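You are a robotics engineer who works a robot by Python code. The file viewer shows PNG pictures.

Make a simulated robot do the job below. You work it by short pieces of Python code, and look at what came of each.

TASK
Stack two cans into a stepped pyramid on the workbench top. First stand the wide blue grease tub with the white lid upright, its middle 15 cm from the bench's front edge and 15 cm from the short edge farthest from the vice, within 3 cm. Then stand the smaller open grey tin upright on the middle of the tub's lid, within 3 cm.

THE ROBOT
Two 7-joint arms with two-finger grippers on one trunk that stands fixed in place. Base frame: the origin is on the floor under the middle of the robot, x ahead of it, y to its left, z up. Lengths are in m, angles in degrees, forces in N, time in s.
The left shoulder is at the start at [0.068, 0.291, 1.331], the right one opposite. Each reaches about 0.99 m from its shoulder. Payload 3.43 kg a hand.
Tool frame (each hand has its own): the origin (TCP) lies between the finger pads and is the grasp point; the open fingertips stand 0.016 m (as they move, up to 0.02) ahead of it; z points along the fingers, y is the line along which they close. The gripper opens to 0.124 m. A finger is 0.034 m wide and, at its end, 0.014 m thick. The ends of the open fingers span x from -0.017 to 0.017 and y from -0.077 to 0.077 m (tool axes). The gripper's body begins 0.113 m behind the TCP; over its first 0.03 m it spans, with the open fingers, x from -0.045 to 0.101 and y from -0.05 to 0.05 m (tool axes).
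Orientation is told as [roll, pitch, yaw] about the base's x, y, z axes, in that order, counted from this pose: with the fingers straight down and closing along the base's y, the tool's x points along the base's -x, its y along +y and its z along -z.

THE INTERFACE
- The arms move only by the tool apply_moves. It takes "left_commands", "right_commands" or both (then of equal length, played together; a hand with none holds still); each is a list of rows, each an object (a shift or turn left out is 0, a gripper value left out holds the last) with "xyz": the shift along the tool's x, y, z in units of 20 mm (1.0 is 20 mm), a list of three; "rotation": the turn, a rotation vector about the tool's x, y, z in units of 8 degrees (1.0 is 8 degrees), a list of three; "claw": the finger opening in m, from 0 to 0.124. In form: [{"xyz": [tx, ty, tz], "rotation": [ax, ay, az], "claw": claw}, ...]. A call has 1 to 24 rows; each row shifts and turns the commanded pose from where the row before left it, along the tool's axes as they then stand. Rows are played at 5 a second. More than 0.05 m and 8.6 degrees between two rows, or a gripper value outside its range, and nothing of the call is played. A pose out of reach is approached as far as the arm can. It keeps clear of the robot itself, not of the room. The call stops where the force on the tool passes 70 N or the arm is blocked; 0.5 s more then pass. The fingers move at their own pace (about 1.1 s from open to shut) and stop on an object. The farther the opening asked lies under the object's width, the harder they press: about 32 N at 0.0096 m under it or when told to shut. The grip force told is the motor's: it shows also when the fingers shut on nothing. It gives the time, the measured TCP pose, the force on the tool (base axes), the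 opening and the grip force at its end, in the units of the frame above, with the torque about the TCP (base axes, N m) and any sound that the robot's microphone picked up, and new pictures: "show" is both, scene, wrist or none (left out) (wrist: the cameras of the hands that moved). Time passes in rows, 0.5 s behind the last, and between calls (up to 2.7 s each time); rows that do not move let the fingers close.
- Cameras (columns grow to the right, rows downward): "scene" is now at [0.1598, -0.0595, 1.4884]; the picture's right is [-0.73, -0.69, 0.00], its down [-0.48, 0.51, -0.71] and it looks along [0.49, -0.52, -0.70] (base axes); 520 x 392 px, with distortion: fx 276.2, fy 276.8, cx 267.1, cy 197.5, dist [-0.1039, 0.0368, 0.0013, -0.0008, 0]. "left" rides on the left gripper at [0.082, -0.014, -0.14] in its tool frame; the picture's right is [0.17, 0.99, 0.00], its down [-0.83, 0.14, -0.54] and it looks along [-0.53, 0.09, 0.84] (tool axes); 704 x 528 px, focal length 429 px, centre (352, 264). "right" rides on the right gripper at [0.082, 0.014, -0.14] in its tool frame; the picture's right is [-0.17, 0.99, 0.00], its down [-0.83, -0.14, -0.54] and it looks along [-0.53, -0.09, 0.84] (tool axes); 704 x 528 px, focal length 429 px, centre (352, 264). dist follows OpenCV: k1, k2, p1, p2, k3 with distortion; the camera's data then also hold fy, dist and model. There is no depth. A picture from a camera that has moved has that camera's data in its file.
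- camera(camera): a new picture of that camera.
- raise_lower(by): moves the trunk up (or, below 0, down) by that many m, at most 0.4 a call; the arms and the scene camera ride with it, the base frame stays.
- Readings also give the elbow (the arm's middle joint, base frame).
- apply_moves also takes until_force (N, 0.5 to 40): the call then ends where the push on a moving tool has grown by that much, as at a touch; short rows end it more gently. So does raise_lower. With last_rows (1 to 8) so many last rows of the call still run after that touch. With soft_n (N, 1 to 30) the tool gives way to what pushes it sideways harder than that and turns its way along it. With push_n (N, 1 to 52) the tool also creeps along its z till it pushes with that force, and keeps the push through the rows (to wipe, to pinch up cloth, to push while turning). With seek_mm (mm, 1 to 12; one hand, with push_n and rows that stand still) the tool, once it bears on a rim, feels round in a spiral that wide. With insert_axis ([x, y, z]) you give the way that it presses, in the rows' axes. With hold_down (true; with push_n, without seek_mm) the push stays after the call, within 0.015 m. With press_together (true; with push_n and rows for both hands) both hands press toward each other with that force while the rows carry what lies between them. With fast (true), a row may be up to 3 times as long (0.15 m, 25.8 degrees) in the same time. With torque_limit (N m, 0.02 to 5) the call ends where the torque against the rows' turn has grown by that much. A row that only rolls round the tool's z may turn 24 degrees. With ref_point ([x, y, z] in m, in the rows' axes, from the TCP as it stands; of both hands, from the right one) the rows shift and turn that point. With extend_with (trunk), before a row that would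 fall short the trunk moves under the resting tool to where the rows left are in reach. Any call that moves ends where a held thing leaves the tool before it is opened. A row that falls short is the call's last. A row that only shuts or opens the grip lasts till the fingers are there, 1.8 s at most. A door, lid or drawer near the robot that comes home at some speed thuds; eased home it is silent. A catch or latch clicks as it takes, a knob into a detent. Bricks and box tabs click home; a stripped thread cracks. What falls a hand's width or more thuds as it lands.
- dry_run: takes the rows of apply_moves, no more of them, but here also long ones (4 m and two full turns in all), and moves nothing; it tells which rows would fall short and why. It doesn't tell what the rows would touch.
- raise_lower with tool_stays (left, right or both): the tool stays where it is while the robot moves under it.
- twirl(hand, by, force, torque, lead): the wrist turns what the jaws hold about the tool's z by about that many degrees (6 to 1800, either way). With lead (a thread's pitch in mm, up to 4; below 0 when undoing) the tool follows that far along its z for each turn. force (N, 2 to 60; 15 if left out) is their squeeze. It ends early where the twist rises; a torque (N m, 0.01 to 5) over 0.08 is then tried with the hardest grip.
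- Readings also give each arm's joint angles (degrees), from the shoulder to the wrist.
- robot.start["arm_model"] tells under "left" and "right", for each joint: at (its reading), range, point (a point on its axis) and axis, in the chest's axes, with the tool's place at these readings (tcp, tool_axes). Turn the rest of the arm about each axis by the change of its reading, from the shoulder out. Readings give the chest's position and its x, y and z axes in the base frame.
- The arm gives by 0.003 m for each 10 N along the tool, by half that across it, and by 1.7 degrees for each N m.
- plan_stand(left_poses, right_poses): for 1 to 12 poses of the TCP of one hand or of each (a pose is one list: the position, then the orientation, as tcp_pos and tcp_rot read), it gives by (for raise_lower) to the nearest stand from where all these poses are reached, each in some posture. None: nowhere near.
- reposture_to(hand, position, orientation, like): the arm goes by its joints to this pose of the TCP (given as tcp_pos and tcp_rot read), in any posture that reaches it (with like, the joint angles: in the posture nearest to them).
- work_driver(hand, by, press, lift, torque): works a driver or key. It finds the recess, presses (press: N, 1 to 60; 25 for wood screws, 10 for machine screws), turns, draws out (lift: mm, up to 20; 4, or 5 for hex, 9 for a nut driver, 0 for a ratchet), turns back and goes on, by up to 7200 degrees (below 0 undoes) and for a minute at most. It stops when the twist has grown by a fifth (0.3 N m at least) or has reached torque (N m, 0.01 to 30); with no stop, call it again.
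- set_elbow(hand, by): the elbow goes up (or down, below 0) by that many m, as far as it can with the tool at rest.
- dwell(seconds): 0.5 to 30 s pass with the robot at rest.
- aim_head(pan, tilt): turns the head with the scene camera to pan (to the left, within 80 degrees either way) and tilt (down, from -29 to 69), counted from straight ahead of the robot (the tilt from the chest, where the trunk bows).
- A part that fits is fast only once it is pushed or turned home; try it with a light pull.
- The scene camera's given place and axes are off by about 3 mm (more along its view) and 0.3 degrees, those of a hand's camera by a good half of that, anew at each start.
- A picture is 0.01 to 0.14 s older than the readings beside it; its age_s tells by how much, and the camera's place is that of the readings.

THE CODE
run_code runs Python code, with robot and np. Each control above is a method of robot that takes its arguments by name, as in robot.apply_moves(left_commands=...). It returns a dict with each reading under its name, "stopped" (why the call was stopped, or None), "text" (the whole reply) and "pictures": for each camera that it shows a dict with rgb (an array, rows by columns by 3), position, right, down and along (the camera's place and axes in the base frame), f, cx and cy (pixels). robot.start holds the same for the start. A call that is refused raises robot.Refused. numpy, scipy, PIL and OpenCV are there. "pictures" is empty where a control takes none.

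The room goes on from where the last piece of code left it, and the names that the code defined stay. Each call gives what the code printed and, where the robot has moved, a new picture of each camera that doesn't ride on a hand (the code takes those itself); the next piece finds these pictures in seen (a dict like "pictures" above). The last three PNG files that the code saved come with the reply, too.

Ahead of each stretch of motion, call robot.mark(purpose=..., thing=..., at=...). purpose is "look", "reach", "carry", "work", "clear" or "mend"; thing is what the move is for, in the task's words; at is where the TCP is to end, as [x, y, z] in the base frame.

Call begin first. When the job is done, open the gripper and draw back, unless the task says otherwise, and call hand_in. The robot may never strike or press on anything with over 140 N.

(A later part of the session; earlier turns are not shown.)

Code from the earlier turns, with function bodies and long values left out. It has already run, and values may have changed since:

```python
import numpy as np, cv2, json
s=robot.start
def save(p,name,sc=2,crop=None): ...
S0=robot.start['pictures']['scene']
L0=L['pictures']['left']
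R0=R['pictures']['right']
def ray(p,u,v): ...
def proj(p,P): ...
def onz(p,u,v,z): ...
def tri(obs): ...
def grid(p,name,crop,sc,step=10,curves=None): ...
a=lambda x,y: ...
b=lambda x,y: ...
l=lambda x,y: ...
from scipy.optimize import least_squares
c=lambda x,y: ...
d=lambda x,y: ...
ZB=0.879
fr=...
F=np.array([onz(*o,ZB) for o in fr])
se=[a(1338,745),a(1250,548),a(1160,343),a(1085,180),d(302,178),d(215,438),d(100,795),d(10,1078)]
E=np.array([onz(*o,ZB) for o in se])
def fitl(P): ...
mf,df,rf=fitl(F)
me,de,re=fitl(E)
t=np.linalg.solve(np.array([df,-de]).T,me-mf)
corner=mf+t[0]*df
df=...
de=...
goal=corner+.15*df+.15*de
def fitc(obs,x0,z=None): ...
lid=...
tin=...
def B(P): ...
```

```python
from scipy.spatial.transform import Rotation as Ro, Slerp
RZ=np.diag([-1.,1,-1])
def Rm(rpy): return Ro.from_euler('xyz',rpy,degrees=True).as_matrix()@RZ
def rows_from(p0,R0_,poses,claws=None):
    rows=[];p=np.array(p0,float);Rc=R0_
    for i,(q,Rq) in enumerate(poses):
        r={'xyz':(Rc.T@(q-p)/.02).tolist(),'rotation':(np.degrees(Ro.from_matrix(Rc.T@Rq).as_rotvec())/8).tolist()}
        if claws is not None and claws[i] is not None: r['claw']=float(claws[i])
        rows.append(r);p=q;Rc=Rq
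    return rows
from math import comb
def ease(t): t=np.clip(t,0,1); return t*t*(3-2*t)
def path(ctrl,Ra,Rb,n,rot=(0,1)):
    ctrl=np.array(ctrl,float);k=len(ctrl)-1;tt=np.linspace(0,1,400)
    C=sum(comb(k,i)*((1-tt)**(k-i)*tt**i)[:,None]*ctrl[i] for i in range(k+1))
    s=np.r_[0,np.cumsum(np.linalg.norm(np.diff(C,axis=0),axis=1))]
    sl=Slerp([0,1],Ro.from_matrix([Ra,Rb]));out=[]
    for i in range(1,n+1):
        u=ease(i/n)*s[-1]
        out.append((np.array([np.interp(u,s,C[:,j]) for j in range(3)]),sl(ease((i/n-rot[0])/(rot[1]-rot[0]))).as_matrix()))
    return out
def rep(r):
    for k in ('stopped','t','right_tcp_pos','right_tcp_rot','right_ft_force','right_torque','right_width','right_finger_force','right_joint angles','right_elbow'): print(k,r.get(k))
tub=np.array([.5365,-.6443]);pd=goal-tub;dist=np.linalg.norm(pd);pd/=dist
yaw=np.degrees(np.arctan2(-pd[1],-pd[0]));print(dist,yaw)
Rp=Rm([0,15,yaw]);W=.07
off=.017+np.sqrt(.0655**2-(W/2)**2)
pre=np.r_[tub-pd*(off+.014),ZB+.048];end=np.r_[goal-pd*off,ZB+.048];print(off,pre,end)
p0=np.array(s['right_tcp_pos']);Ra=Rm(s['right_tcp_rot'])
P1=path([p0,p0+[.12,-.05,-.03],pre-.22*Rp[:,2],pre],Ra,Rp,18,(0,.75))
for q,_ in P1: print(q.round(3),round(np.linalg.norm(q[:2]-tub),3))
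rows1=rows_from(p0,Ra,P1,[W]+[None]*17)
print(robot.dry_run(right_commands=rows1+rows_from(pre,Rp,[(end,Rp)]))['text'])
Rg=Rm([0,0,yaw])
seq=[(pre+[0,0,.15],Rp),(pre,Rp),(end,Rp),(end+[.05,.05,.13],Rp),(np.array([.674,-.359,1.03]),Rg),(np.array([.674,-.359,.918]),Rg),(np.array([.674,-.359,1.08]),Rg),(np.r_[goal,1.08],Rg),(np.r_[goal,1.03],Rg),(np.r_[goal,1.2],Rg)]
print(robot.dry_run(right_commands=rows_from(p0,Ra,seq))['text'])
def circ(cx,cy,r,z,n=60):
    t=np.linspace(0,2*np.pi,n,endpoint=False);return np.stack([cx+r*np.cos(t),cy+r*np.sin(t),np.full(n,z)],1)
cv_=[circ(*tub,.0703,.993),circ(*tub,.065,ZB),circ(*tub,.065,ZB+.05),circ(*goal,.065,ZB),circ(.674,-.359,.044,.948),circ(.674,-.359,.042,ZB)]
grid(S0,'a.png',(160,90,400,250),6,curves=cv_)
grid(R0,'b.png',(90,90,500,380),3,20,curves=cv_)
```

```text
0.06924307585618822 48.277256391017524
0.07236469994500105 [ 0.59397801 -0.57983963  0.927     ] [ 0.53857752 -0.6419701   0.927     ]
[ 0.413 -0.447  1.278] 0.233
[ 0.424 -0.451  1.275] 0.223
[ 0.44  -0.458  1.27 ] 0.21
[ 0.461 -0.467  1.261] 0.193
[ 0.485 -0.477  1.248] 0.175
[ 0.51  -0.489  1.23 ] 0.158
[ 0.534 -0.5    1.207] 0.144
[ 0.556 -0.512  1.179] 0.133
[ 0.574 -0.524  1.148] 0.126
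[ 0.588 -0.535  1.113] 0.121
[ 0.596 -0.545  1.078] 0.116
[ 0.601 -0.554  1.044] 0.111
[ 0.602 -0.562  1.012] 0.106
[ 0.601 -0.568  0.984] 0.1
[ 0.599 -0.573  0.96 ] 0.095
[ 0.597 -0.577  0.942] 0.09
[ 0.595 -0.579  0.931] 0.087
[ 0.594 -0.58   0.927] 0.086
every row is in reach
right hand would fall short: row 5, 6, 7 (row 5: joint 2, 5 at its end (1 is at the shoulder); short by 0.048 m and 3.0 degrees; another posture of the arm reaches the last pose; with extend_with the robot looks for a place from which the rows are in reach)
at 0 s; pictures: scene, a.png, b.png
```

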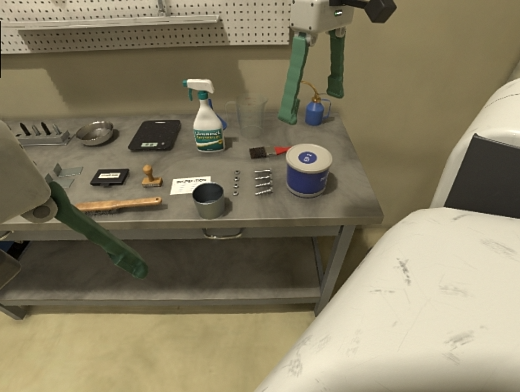

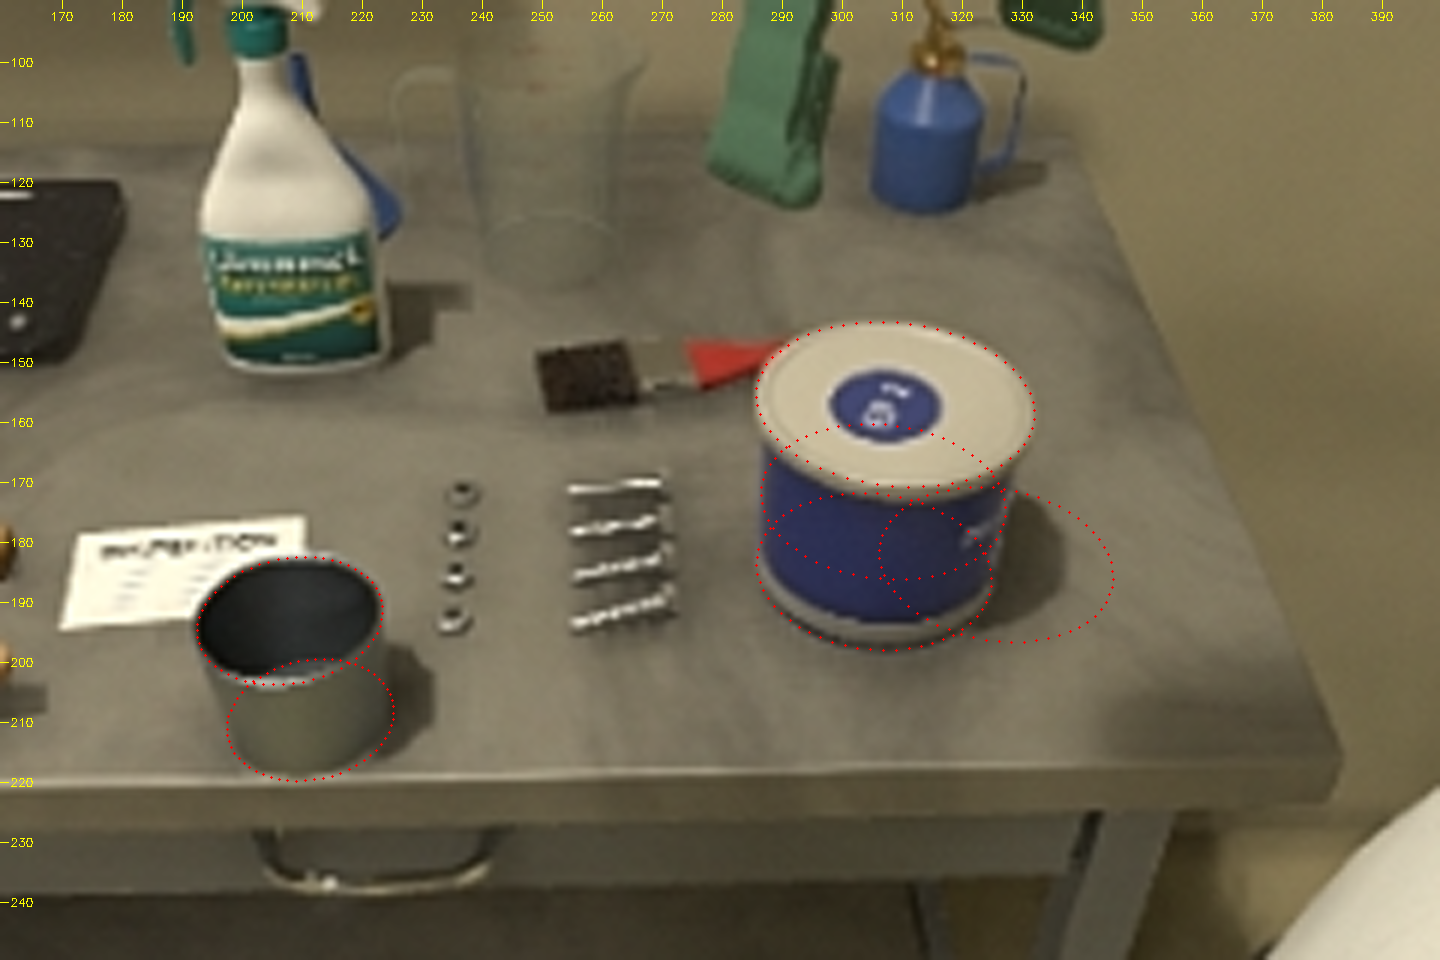

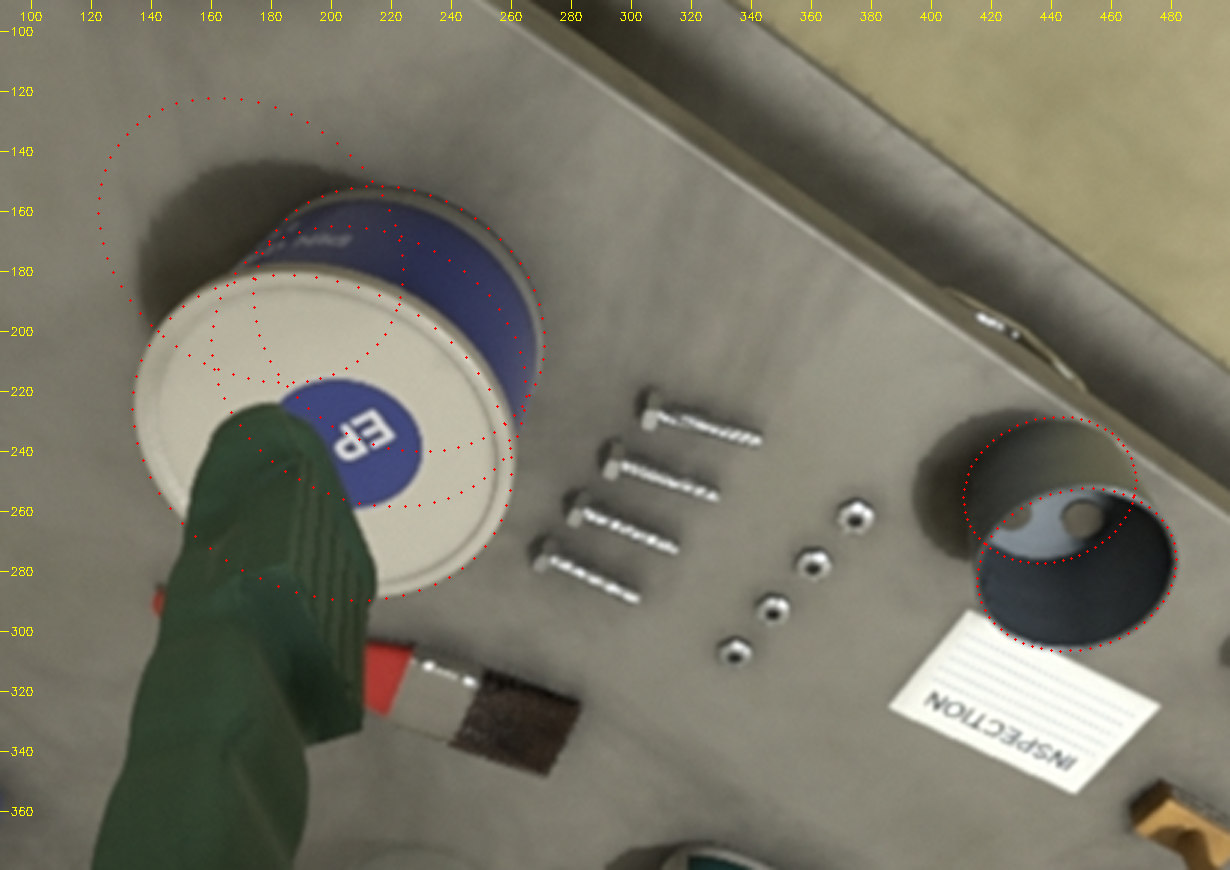

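```python
am=s['arm_model']['right'];CH=np.array(s['chest axes']).T;CP=np.array(s['chest position'])
lim=np.array(am['range'])
def fk(q,CP=CP,CH=CH,pts=False):
    Rr=np.eye(3);t=np.zeros(3);J=[]
    for i in range(7):
        pt=np.array(am['point'][i]);ax=np.array(am['axis'][i]);ax/=np.linalg.norm(ax)
        J.append(CP+CH@(Rr@pt+t))
        Ri=Ro.from_rotvec(ax*np.radians(q[i]-am['at'][i])).as_matrix()
        t=t+Rr@(pt-Ri@pt);Rr=Rr@Ri
    p=CP+CH@(Rr@am['tcp']+t);Rt=CH@Rr@np.array(am['tool_axes']).T
    return (p,Rt,np.array(J)) if pts else (p,Rt)
q0=np.array(am['at']);print(fk(q0))
def ik(p,Rt,qs,w=2e-5,**k):
    def f(q):
        pp,RR=fk(q,**k);return np.r_[pp-p,.3*Ro.from_matrix(RR@Rt.T).as_rotvec(),w*(q-qs)]
    r=least_squares(f,np.clip(qs,lim[:,0]+.1,lim[:,1]-.1),bounds=(lim[:,0],lim[:,1]));return r.x,np.linalg.norm(r.fun[:6])
q=q0
for pp,RR in P1+seq[2:]:
    q,e=ik(pp,RR,q);print(pp.round(3),q.round(0),round(e,4),fk(q,pts=True)[2][3].round(2))
print(robot.plan_stand(right_poses=[[*pre,0,15,yaw],[*end,0,15,yaw],[.674,-.359,.918,0,0,yaw],[*goal,1.03,0,0,yaw]])['text'])
for rpy in ([0,0,48],[0,0,0],[0,0,90],[0,-15,0],[0,-30,0],[0,-20,30],[0,10,48]):
    Rg=Rm(rpy)
    sq=[P1[5],P1[10]]+seq[1:4]+[(x,Rg) for x,_ in seq[4:]]
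    print(rpy,robot.dry_run(right_commands=rows_from(p0,Ra,sq))['text'])
```

```text
(array([ 0.41073382, -0.44598012,  1.28007374]), array([[-9.99942790e-01,  4.64860000e-04,  2.00000000e-08],
       [ 5.23450000e-04,  9.99999940e-01,  1.08200000e-04],
       [-1.47427137e-17,  9.92200000e-05, -9.99942850e-01]]))
[ 0.413 -0.447  1.278] [ 17. 137.  22. 117. -73.  45. 136.] 0.0 [ 0.13 -0.54  1.62]
[ 0.424 -0.451  1.275] [ 15. 139.  21. 115. -72.  45. 133.] 0.0 [ 0.15 -0.54  1.62]
[ 0.44  -0.458  1.27 ] [ 12. 140.  20. 111. -71.  45. 128.] 0.0 [ 0.16 -0.53  1.62]
[ 0.461 -0.467  1.261] [  8. 143.  19. 107. -70.  46. 121.] 0.0 [ 0.19 -0.52  1.62]
[ 0.485 -0.477  1.248] [  3. 145.  18. 102. -68.  46. 114.] 0.0 [ 0.22 -0.5   1.62]
[ 0.51  -0.489  1.23 ] [ -3. 147.  18.  96. -68.  46. 107.] 0.0 [ 0.25 -0.49  1.61]
[ 0.534 -0.5    1.207] [-10. 147.  21.  89. -71.  44.  97.] 0.0 [ 0.28 -0.49  1.58]
[ 0.556 -0.512  1.179] [-18. 147.  24.  83. -74.  41.  89.] 0.0 [ 0.31 -0.49  1.56]
[ 0.574 -0.524  1.148] [-24. 147.  27.  77. -75.  38.  81.] 0.0 [ 0.34 -0.49  1.53]
[ 0.588 -0.535  1.113] [-31. 147.  30.  72. -76.  36.  74.] 0.0 [ 0.36 -0.49  1.5 ]
[ 0.596 -0.545  1.078] [-36. 147.  32.  68. -75.  33.  70.] 0.0 [ 0.37 -0.49  1.47]
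[ 0.601 -0.554  1.044] [-41. 147.  33.  65. -74.  31.  67.] 0.0 [ 0.38 -0.49  1.45]
[ 0.602 -0.562  1.012] [-45. 147.  33.  63. -71.  30.  66.] 0.0 [ 0.39 -0.49  1.42]
[ 0.601 -0.568  0.984] [-48. 147.  33.  62. -69.  29.  66.] 0.0 [ 0.39 -0.49  1.41]
[ 0.599 -0.573  0.96 ] [-50. 146.  33.  61. -67.  28.  66.] 0.0 [ 0.39 -0.49  1.39]
[ 0.597 -0.577  0.942] [-52. 146.  33.  61. -65.  27.  67.] 0.0 [ 0.39 -0.49  1.38]
[ 0.595 -0.579  0.931] [-54. 146.  33.  60. -64.  27.  67.] 0.0 [ 0.39 -0.49  1.37]
[ 0.594 -0.58   0.927] [-54. 146.  33.  60. -64.  27.  67.] 0.0 [ 0.39 -0.49  1.37]
[ 0.539 -0.642  0.927] [-49. 136.  30.  68. -62.  21.  64.] 0.0 [ 0.35 -0.55  1.38]
[ 0.589 -0.592  1.057] [-39. 145.  30.  64. -74.  31.  60.] 0.0 [ 0.37 -0.5   1.45]
[ 0.674 -0.359  1.03 ] [-58. 147.  78.  66. -84.   9.  75.] 0.0095 [ 0.41 -0.47  1.37]
[ 0.674 -0.359  0.918] [-66. 147.  72.  66. -71.   6.  76.] 0.0155 [ 0.41 -0.48  1.32]
[ 0.674 -0.359  1.08 ] [-50. 147.  72.  69. -84.  15.  77.] 0.0132 [ 0.4  -0.48  1.41]
[ 0.49  -0.696  1.08 ] [-27. 113.  43.  73. -84.  17.  42.] 0.0 [ 0.22 -0.64  1.42]
[ 0.49  -0.696  1.03 ] [-33. 112.  43.  74. -77.  16.  44.] 0.0 [ 0.22 -0.64  1.4 ]
[ 0.49  -0.696  1.2  ] [ -8. 127.  19.  69. -84.  35.  39.] 0.0 [ 0.22 -0.59  1.52]
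by: -0.1
[0, 0, 48] right hand would fall short: row 6, 7, 8 (row 6: joint 2, 5 at its end (1 is at the shoulder); short by 0.048 m and 3.0 degrees; another posture of the arm reaches the last pose; with extend_with the robot looks for a place from which the rows are in reach)
[0, 0, 0] right hand would fall short: row 6, 7, 8 (row 6: joint 2, 5 at its end (1 is at the shoulder); short by 0.053 m and 10.0 degrees; another posture of the arm reaches the last pose; with extend_with the robot looks for a place from which the rows are in reach)
[0, 0, 90] right hand would fall short: row 6, 7, 8 (row 6: joint 2, 5 at its end (1 is at the shoulder); short by 0.041 m and 7.0 degrees; another posture of the arm reaches the last pose; with extend_with the robot looks for a place from which the rows are in reach)
[0, -15, 0] every row is in reach
[0, -30, 0] right hand would fall short: row 11 (row 11: joint 1, 5 at its end (1 is at the shoulder); short by 0.025 m and 0.0 degrees; another posture of the arm reaches the last pose; with extend_with the robot looks for a place from which the rows are in reach)
[0, -20, 30] every row is in reach
[0, 10, 48] right hand would fall short: row 6, 7, 8, 9 (row 6: joint 2, 5 at its end (1 is at the shoulder); short by 0.159 m and 3.0 degrees; another posture of the arm reaches the last pose; with extend_with the robot looks for a place from which the rows are in reach)
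at 0 s; pictures: scene
```

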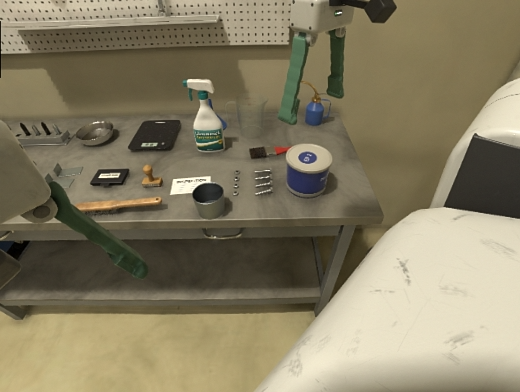

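```python
robot.mark(purpose='reach',thing='wide blue grease tub with the white lid',at=pre.round(4).tolist())
r=robot.apply_moves(right_commands=rows1,show='wrist');rep(r)
R1=r['pictures']['right']
grid(R1,'b.png',(0,0,704,528),2,50,curves=cv_[:4])
```

```text
stopped None
t 4.0
right_tcp_pos [0.5951, -0.5781, 0.9254]
right_tcp_rot [0.1, 15.1, 48.2]
right_ft_force [-0.7, 0.3, 0.4]
right_torque [0.02, -0.03, -0.04]
right_width 0.0699
right_finger_force 0.1
right_joint angles [-55.4, 145.8, 35.3, 58.1, -65.7, 25.9, 65.4]
right_elbow [0.3956, -0.4924, 1.365]
at 4 s; pictures: scene, b.png
```

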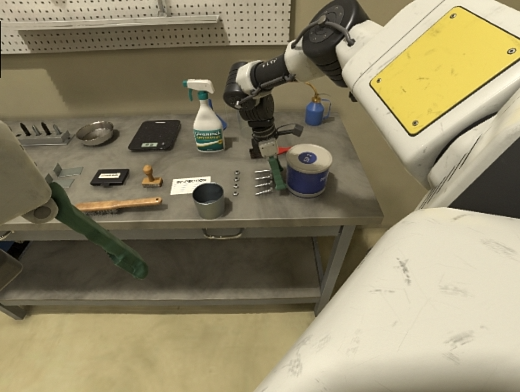

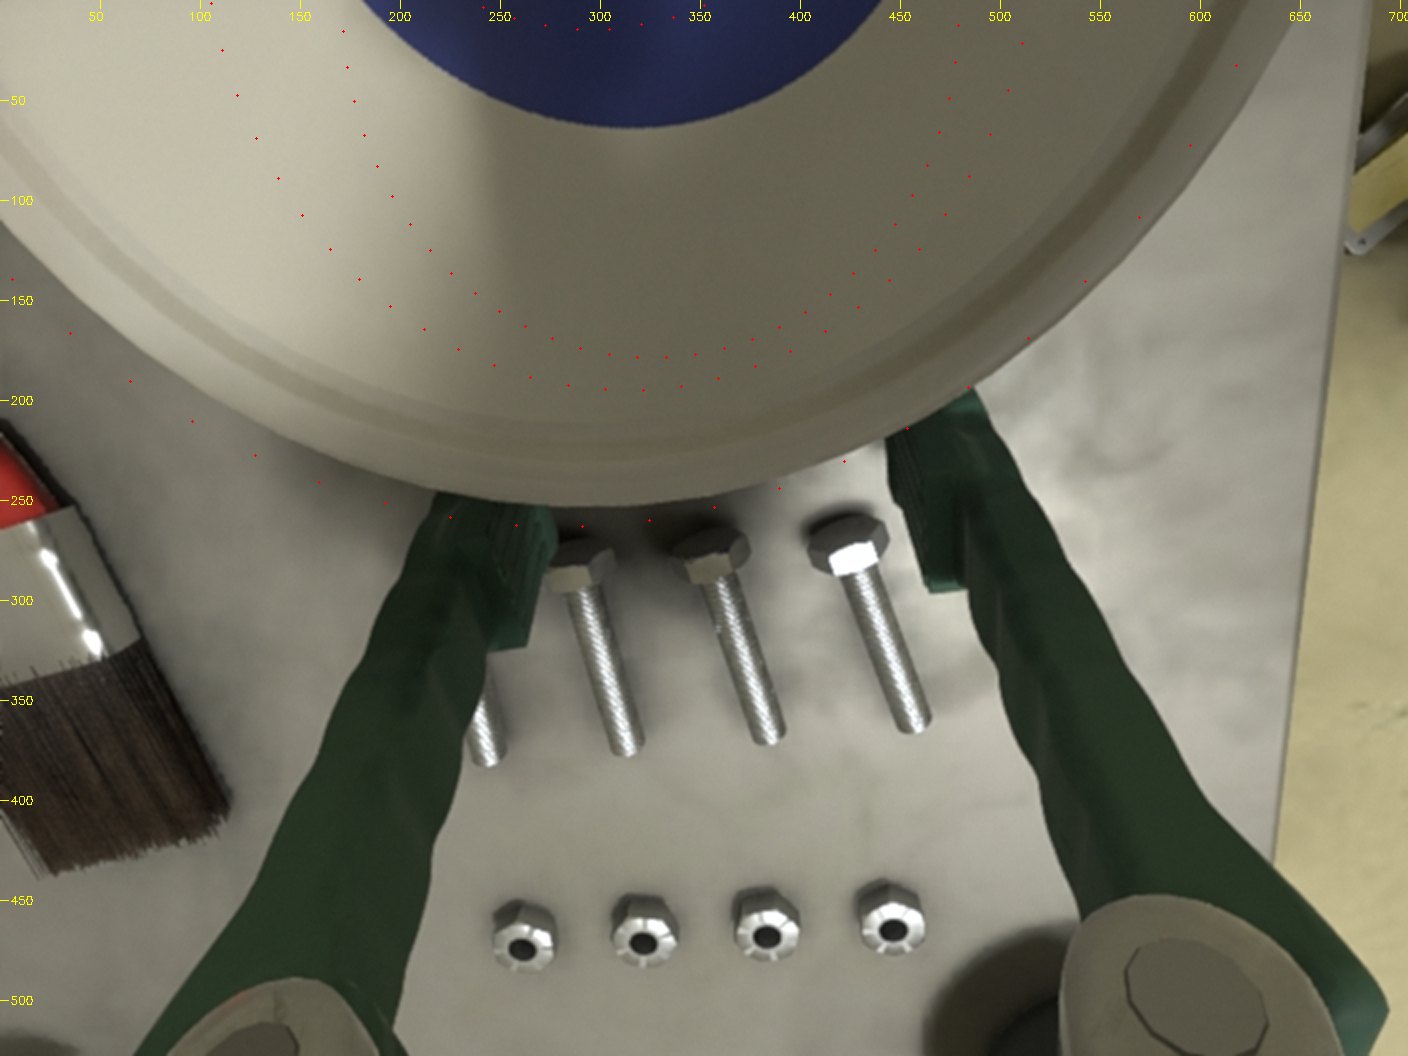

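```python
robot.mark(purpose='work',thing='wide blue grease tub with the white lid',at=end.round(4).tolist())
pc=np.array(r['right_tcp_pos'])
P2=path([pre,end],Rp,Rp,16)
r=robot.apply_moves(right_commands=rows_from(pre,Rp,P2),until_force=22,show='wrist');rep(r);print(r['text'])
R2=r['pictures']['right'];S2=robot.camera(camera='scene')['pictures']['scene']
cg=[circ(*goal,.0703,.993),circ(*goal,.065,ZB)]
grid(R2,'b.png',(0,0,704,528),2,50,curves=cg)
grid(S2,'a.png',(160,90,400,250),6,curves=cg)
```

```text
stopped None
t 8.2
right_tcp_pos [0.54, -0.6406, 0.9278]
right_tcp_rot [0.0, 15.1, 48.3]
right_ft_force [1.8, 1.8, 0.7]
right_torque [-0.01, 0.01, 0.02]
right_width 0.0699
right_finger_force 0.3
right_joint angles [-50.4, 135.3, 32.5, 67.2, -64.0, 20.5, 62.6]
right_elbow [0.3494, -0.5509, 1.378]
t: 8.2
left_tcp_pos: [0.3542, -0.0095, 1.2577]
left_tcp_rot: [-0.1, 0.1, 0.1]
left_ft_force: [0.0, -0.3, 0.1]
left_torque: [-0.01, 0.01, -0.02]
left_width: 0.1239
left_finger_force: 0.0
left_joint angles: [156.8, 3.6, -88.0, 111.2, -76.2, 40.7, -156.5]
left_elbow: [0.3515, 0.2844, 1.5924]
right_tcp_pos: [0.54, -0.6406, 0.9278]
right_tcp_rot: [0.0, 15.1, 48.3]
right_ft_force: [1.8, 1.8, 0.7]
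right_torque: [-0.01, 0.01, 0.02]
right_width: 0.0699
right_finger_force: 0.3
right_joint angles: [-50.4, 135.3, 32.5, 67.2, -64.0, 20.5, 62.6]
right_elbow: [0.3494, -0.5509, 1.378]
right joints allow a turn about the tool's z of: [120.0, -250.0]
trunk travel left (down, up): [-0.484, 0.107]
chest position: [0.0497, 0.0012, 1.3402]
chest axes: [[0.9108, -0.0001, -0.4128], [0.0, 1.0, -0.0003], [0.4128, 0.0003, 0.9108]]
head pan, tilt: [-46.7, 44.5]
at 8 s; pictures: scene, b.png, a.png
```

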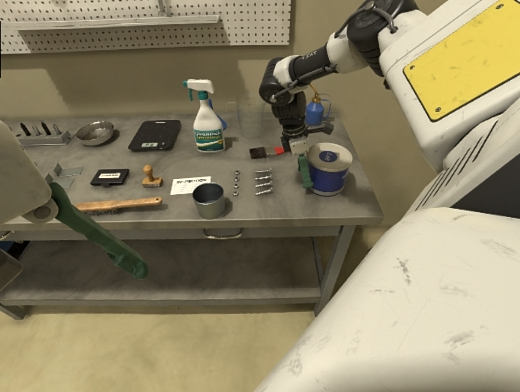

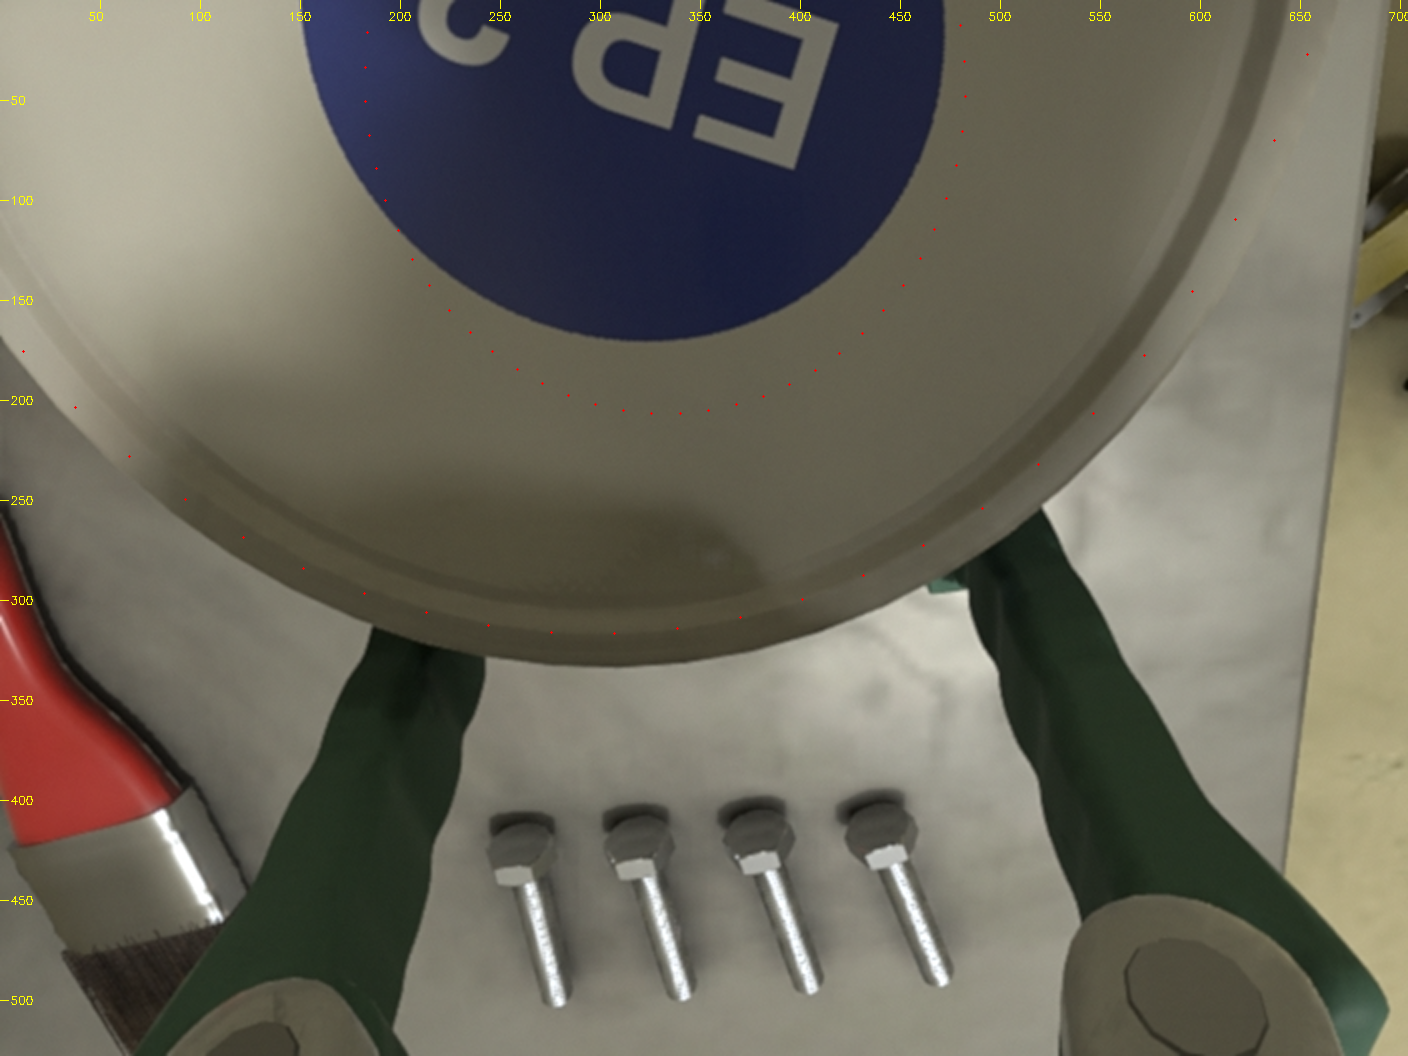

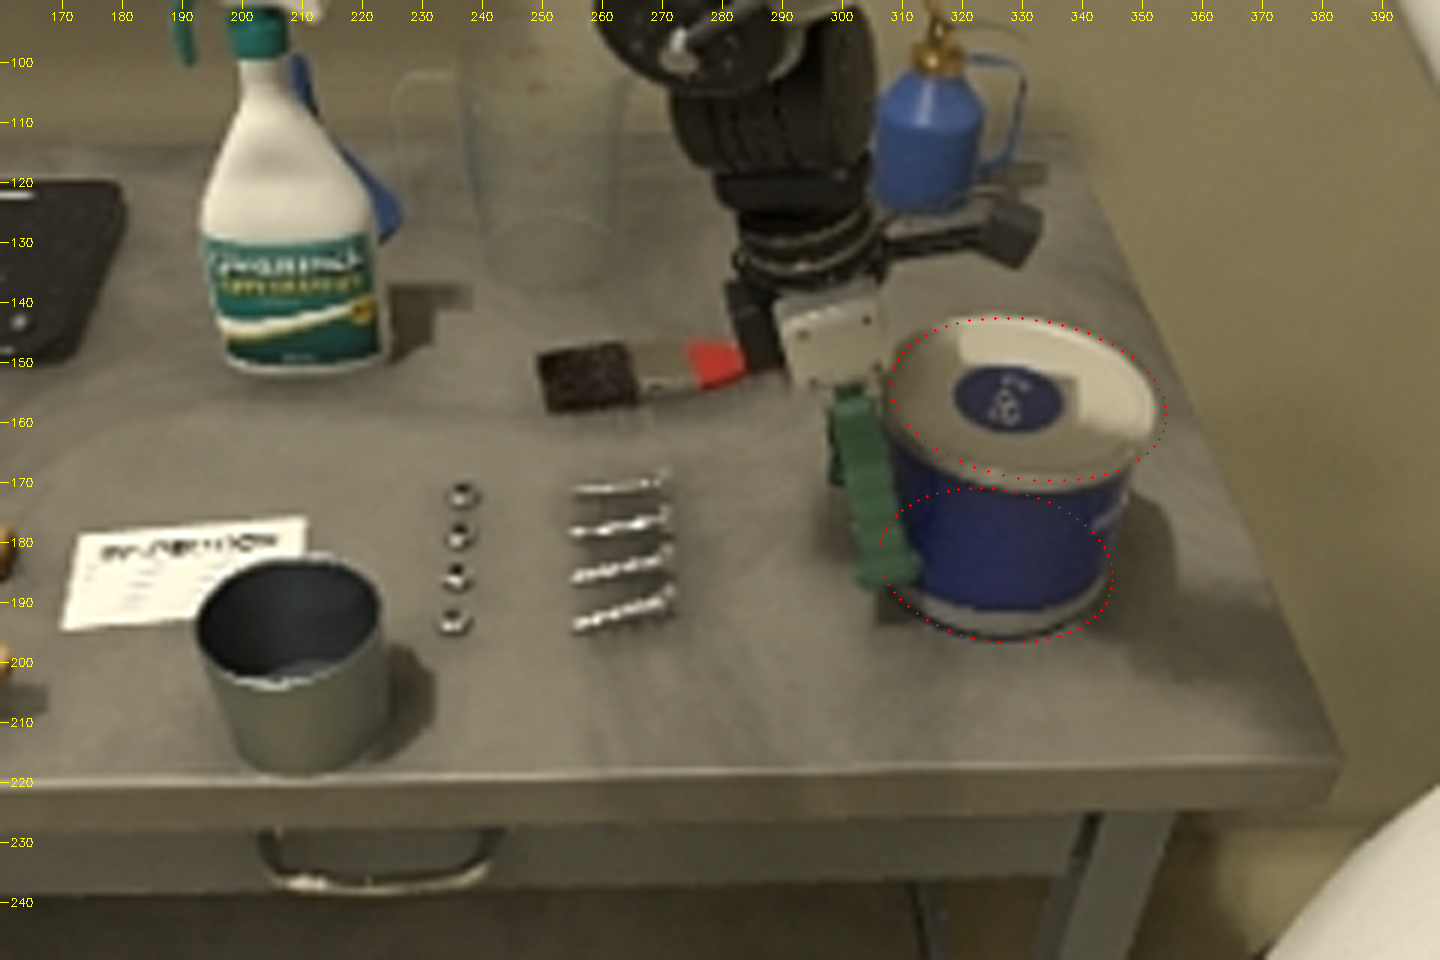

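```python
def bluefit(p,seed,z):
    im=np.array(p['rgb']).astype(float);m=((im[...,2]-(im[...,0]+im[...,1])/2)>4).astype(np.uint8)
    n,lab=cv2.connectedComponents(m);mm=(lab==lab[seed[1],seed[0]]).astype(np.uint8)
    cs=max(cv2.findContours(mm,cv2.RETR_EXTERNAL,cv2.CHAIN_APPROX_NONE)[0],key=len)
    h=cv2.convexHull(cs)[:,0];h=[x for x in h if x[1]>2]
    return [(p,float(u),float(v)) for u,v in h]
o0=[b(300,372),b(370,345),b(440,367),b(483,440),b(455,497),b(400,517)]
o1=bluefit(R1,(310,30),0);o2=bluefit(R2,(320,130),0)
print('before',fitc(o0*4+o1,[.53,-.64,.03,.99])[0])
for z in (.988,.990,.992,.994): print(z,fitc(o0,[.53,-.64,.03,0],z)[0],fitc(o1,[.53,-.64,.03,0],z)[0],fitc(o2,[.49,-.69,.03,0],z)[0])
Rg=Rm([0,-20,30]);G=np.array([.674,-.359,.923]);PG=G-.075*Rg[:,2]
P3=path([end,end+np.r_[-pd*.06,.04],np.array([.60,-.52,1.07]),PG-.11*Rg[:,2],PG],Rp,Rg,18,(.2,.9))
cl=[None]*18;cl[5]=.124
for q_,R_ in P3: print(q_.round(3),round(np.linalg.norm(q_[:2]-goal),3),(q_+R_@[.101,0,-.113]).round(3))
rows3=rows_from(end,Rp,P3,cl)
print(robot.dry_run(right_commands=rows3+rows_from(PG,Rg,[(G,Rg),(G+[-.02,-.03,.14],Rg),(np.r_[goal,1.08],Rg),(np.r_[goal,1.03],Rg),(np.r_[goal,1.03]-.15*Rg[:,2],Rg)]))['text'])
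```

```text
before [ 0.5329 -0.6331  0.0273  0.9978]
0.988 [ 0.5379 -0.637   0.0281] [ 0.5275 -0.6399  0.0339] [ 0.4903 -0.6878  0.0326]
0.99 [ 0.5369 -0.6361  0.0279] [ 0.5281 -0.6391  0.0331] [ 0.4905 -0.6873  0.0319]
0.992 [ 0.5359 -0.6351  0.0278] [ 0.5286 -0.6383  0.0324] [ 0.4908 -0.6868  0.0313]
0.994 [ 0.535  -0.6342  0.0277] [ 0.5292 -0.6375  0.0317] [ 0.491  -0.6864  0.0306]
[ 0.54  -0.64   0.929] 0.075 [ 0.495 -0.691  1.064]
[ 0.545 -0.634  0.934] 0.082 [ 0.5   -0.685  1.07 ]
[ 0.552 -0.625  0.943] 0.094 [ 0.506 -0.676  1.079]
[ 0.559 -0.613  0.956] 0.108 [ 0.513 -0.664  1.091]
[ 0.567 -0.597  0.97 ] 0.125 [ 0.519 -0.65   1.104]
[ 0.575 -0.579  0.987] 0.144 [ 0.522 -0.634  1.118]
[ 0.582 -0.559  1.004] 0.165 [ 0.523 -0.616  1.131]
[ 0.59  -0.535  1.02 ] 0.189 [ 0.522 -0.596  1.142]
[ 0.597 -0.51   1.035] 0.214 [ 0.521 -0.573  1.15 ]
[ 0.605 -0.483  1.046] 0.242 [ 0.52  -0.548  1.154]
[ 0.613 -0.456  1.053] 0.27 [ 0.52  -0.522  1.153]
[ 0.621 -0.429  1.053] 0.297 [ 0.521 -0.496  1.145]
[ 0.629 -0.406  1.046] 0.321 [ 0.523 -0.474  1.13 ]
[ 0.637 -0.39   1.033] 0.34 [ 0.526 -0.457  1.111]
[ 0.643 -0.38   1.018] 0.351 [ 0.529 -0.447  1.091]
[ 0.648 -0.375  1.005] 0.358 [ 0.532 -0.441  1.077]
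[ 0.651 -0.372  0.997] 0.361 [ 0.535 -0.439  1.068]
[ 0.652 -0.372  0.993] 0.362 [ 0.536 -0.439  1.065]
every row is in reach
at 8 s; pictures: scene
```

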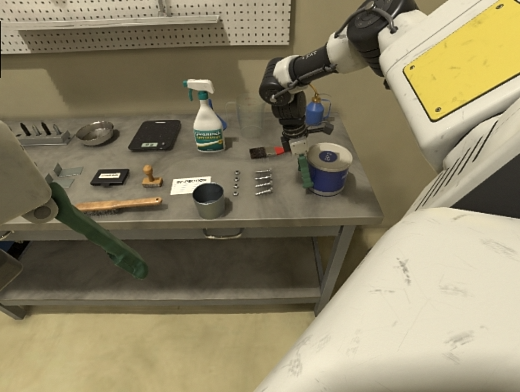

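```python
robot.mark(purpose='reach',thing='smaller open grey tin',at=G.round(4).tolist())
r=robot.apply_moves(right_commands=rows3,show='wrist');rep(r)
R3=r['pictures']['right'];S3=robot.camera(camera='scene')['pictures']['scene']
grid(R3,'b.png',(0,0,704,528),2,50,curves=cv_[4:])
grid(S3,'a.png',(160,90,400,250),6,curves=cg)
```

```text
stopped None
t 12.1
right_tcp_pos [0.6541, -0.3706, 0.9946]
right_tcp_rot [0.2, -20.0, 29.6]
right_ft_force [0.4, -0.7, 0.4]
right_torque [0.0, 0.0, 0.03]
right_width 0.1235
right_finger_force 0.0
right_joint angles [-48.1, 131.0, 56.0, 94.4, -49.1, 4.6, 106.5]
right_elbow [0.3336, -0.5661, 1.3958]
at 12 s; pictures: scene, b.png, a.png
```

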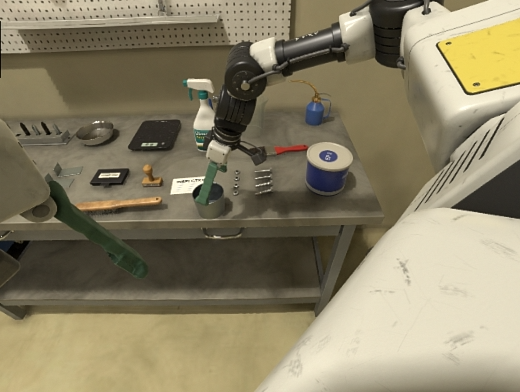

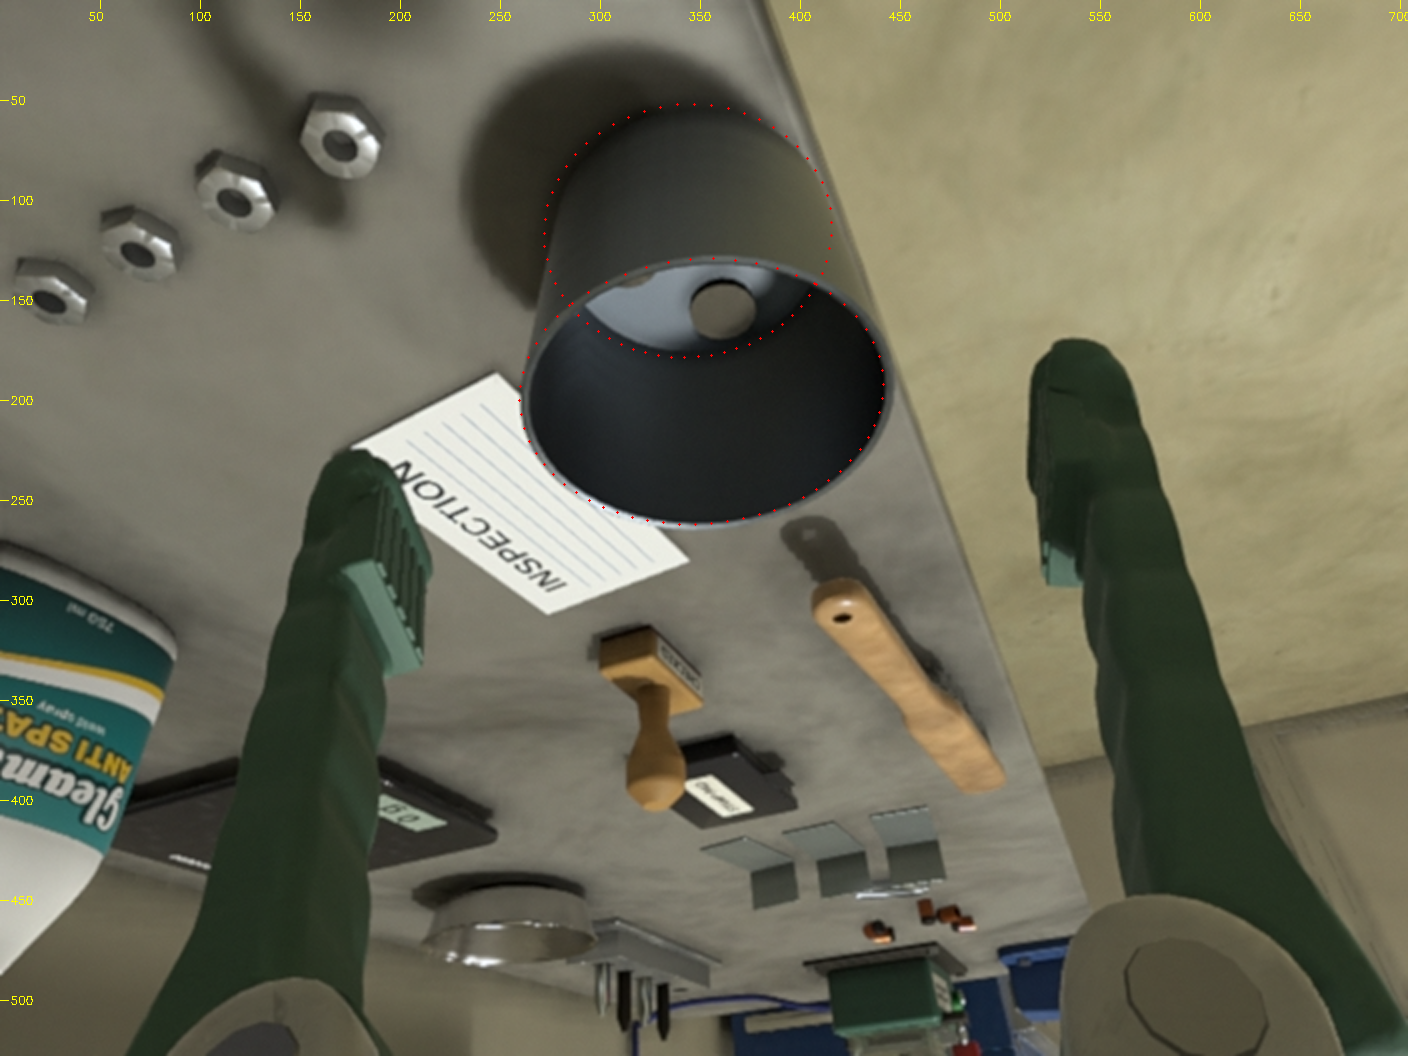

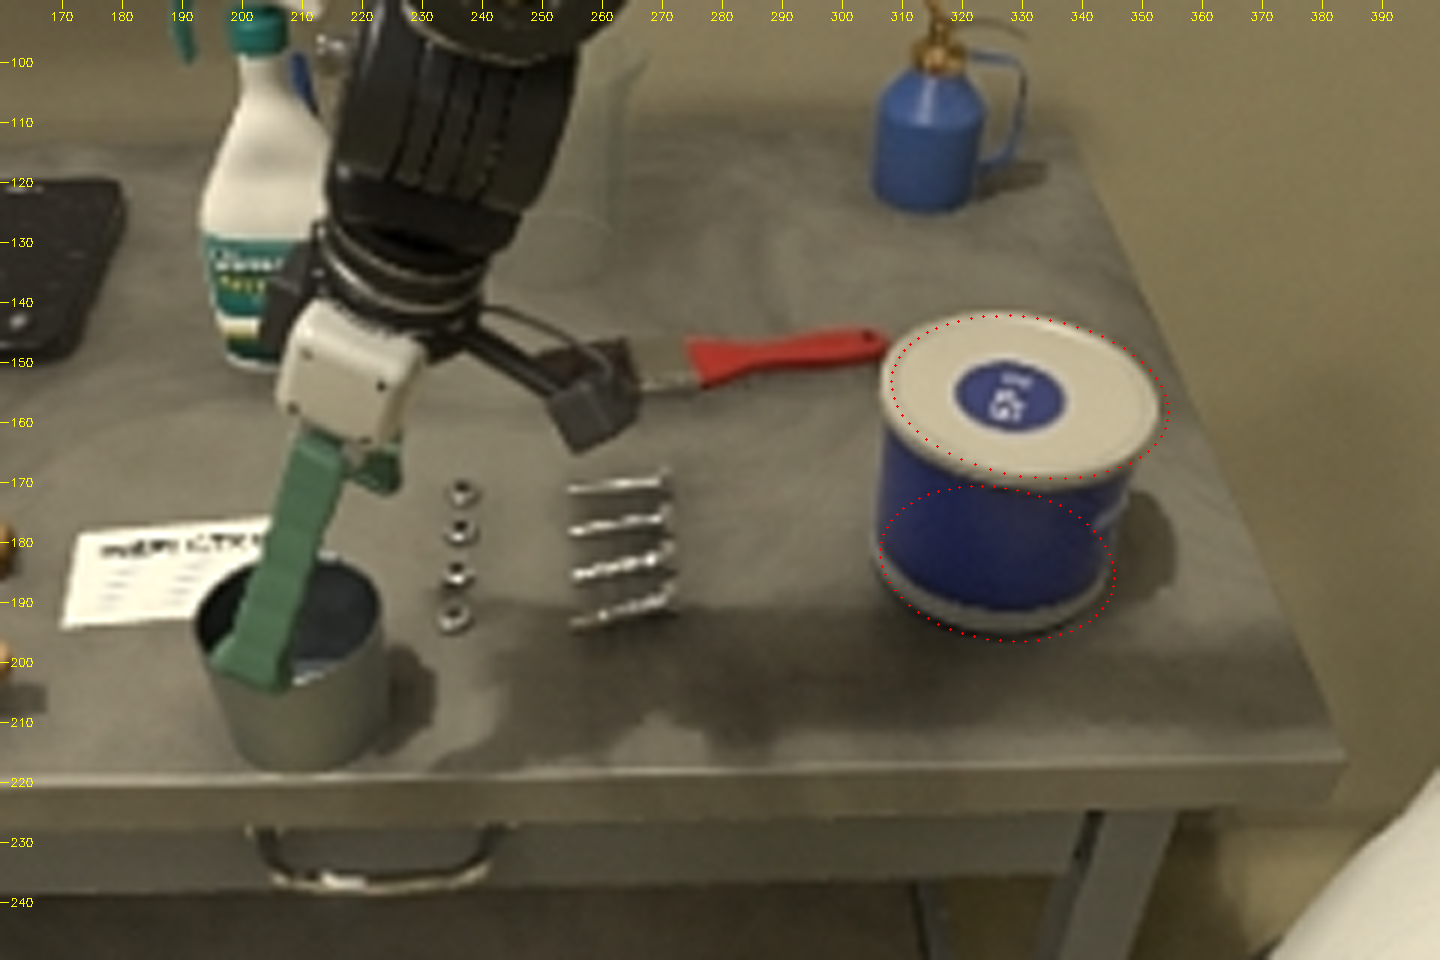

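```python
G=np.array([.673,-.359,.923])
robot.mark(purpose='reach',thing='smaller open grey tin',at=G.round(4).tolist())
P4=path([PG,G],Rg,Rg,7)
rows4=rows_from(PG,Rg,P4)+[{'claw':.078}]
r=robot.apply_moves(right_commands=rows4,show='wrist');rep(r)
R4=r['pictures']['right']
grid(R4,'b.png',(0,0,704,528),2,50,curves=cv_[4:])
a3=lambda x,y:(S3,160+(x+.5)/6-.5,90+(y+.5)/6-.5)
x,_=fitc([a3(880,380),a3(915,330),a3(1000,310),a3(1100,340),a3(1160,410),a3(1120,465),a3(1040,478),a3(930,448)],[.49,-.69,.07,0],.993);print(x,B(x))
```

```text
stopped None
t 14.7
right_tcp_pos [0.6747, -0.3582, 0.9235]
right_tcp_rot [0.0, -19.9, 29.9]
right_ft_force [-0.5, 0.4, -0.1]
right_torque [0.01, -0.02, -0.03]
right_width 0.0945
right_finger_force 31.5
right_joint angles [-56.7, 136.6, 54.4, 86.2, -41.4, 3.4, 105.1]
right_elbow [0.3645, -0.5394, 1.3556]
[ 0.4949 -0.6935  0.0716] [0.1552 0.1517]
at 15 s; pictures: scene, b.png
```

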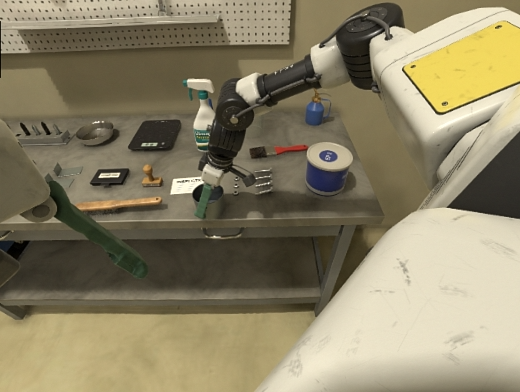

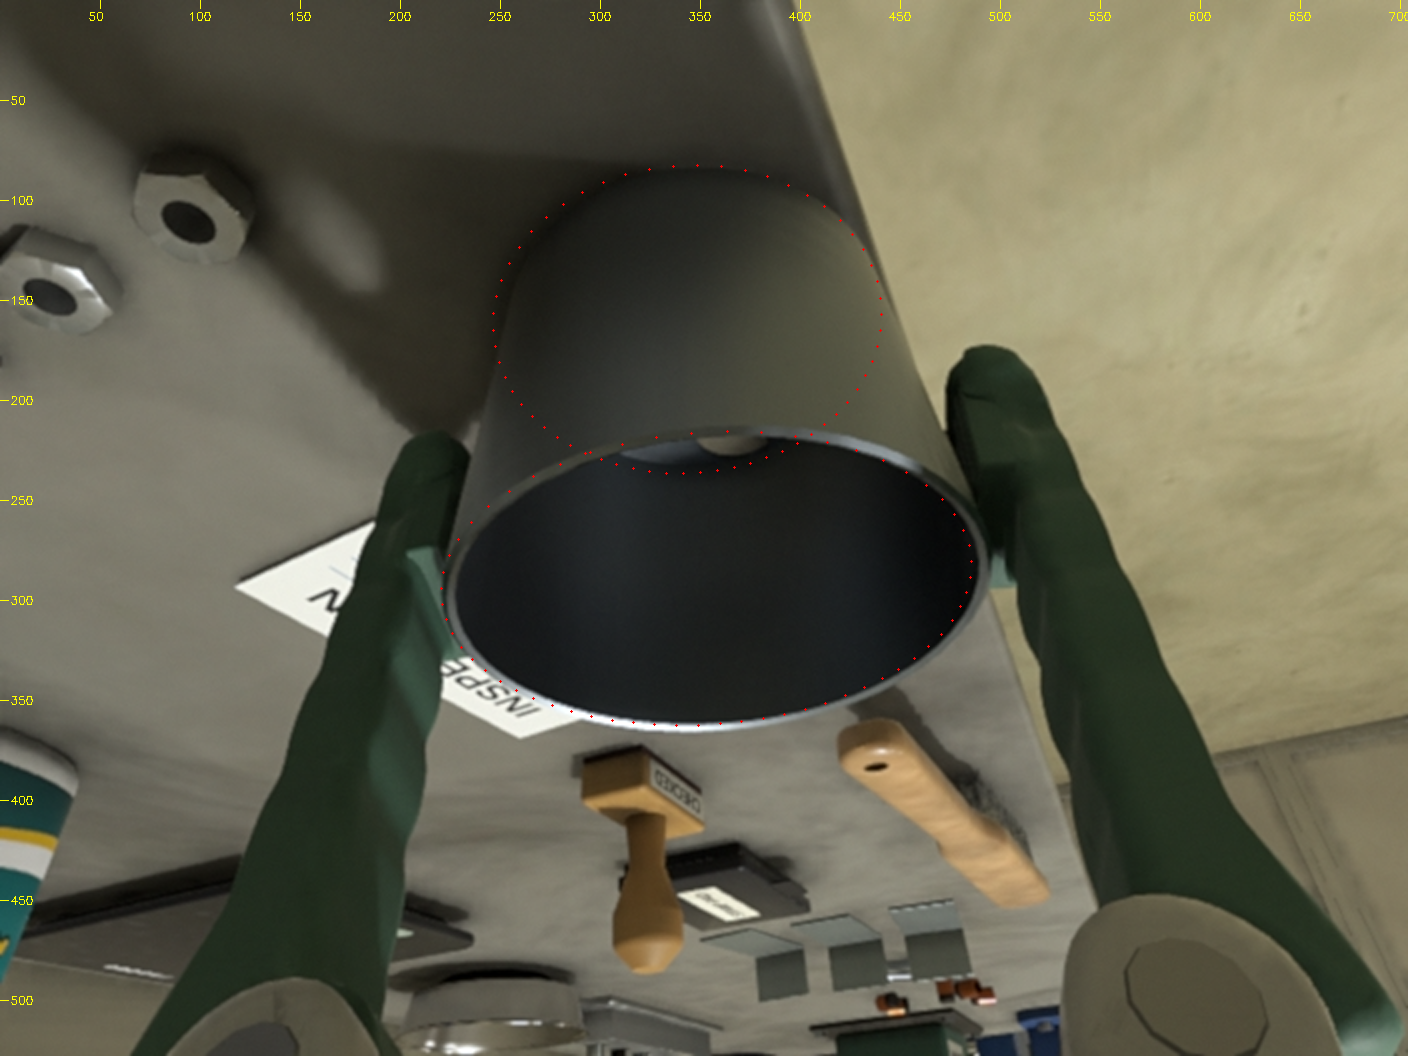

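```python
tc=np.array([.4935,-.6938]);H=np.array([.4922,-.6948,1.06])
P5=path([G,G+[0,0,.17],[.60,-.49,1.12],H+[0.0,0.0,.07],H],Rg,Rg,22)
for q_,_ in P5:
    if np.linalg.norm(q_[:2]-tc)<.16: assert q_[2]-.045>1.01
rows5=rows_from(G,Rg,P5)
t_=robot.dry_run(right_commands=rows5)['text'];print(t_)
assert 'every row' in t_
robot.mark(purpose='carry',thing='smaller open grey tin',at=[.4935,-.6938,1.039])
r=robot.apply_moves(right_commands=rows5,show='wrist');rep(r)
R5=r['pictures']['right'];S5=robot.camera(camera='scene')['pictures']['scene']
pc=np.array(r['right_tcp_pos'])
cc=[circ(*tc,.0705,.993),circ(*pc[:2],.045,pc[2]+.0245),circ(*pc[:2],.041,pc[2]-.0445)]
grid(R5,'b.png',(0,0,704,528),2,50,curves=cc)
grid(S5,'a.png',(220,70,420,230),6,curves=cc)
```

```text
every row is in reach
stopped None
t 19.6
right_tcp_pos [0.4933, -0.697, 1.0578]
right_tcp_rot [0.1, -19.9, 29.9]
right_ft_force [-0.1, -0.4, -1.4]
right_torque [-0.01, -0.05, -0.02]
right_width 0.0945
right_finger_force 31.5
right_joint angles [-19.4, 96.3, 43.5, 79.9, -73.7, 15.9, 57.4]
right_elbow [0.1296, -0.6704, 1.3608]
at 20 s; pictures: scene, b.png, a.png
```

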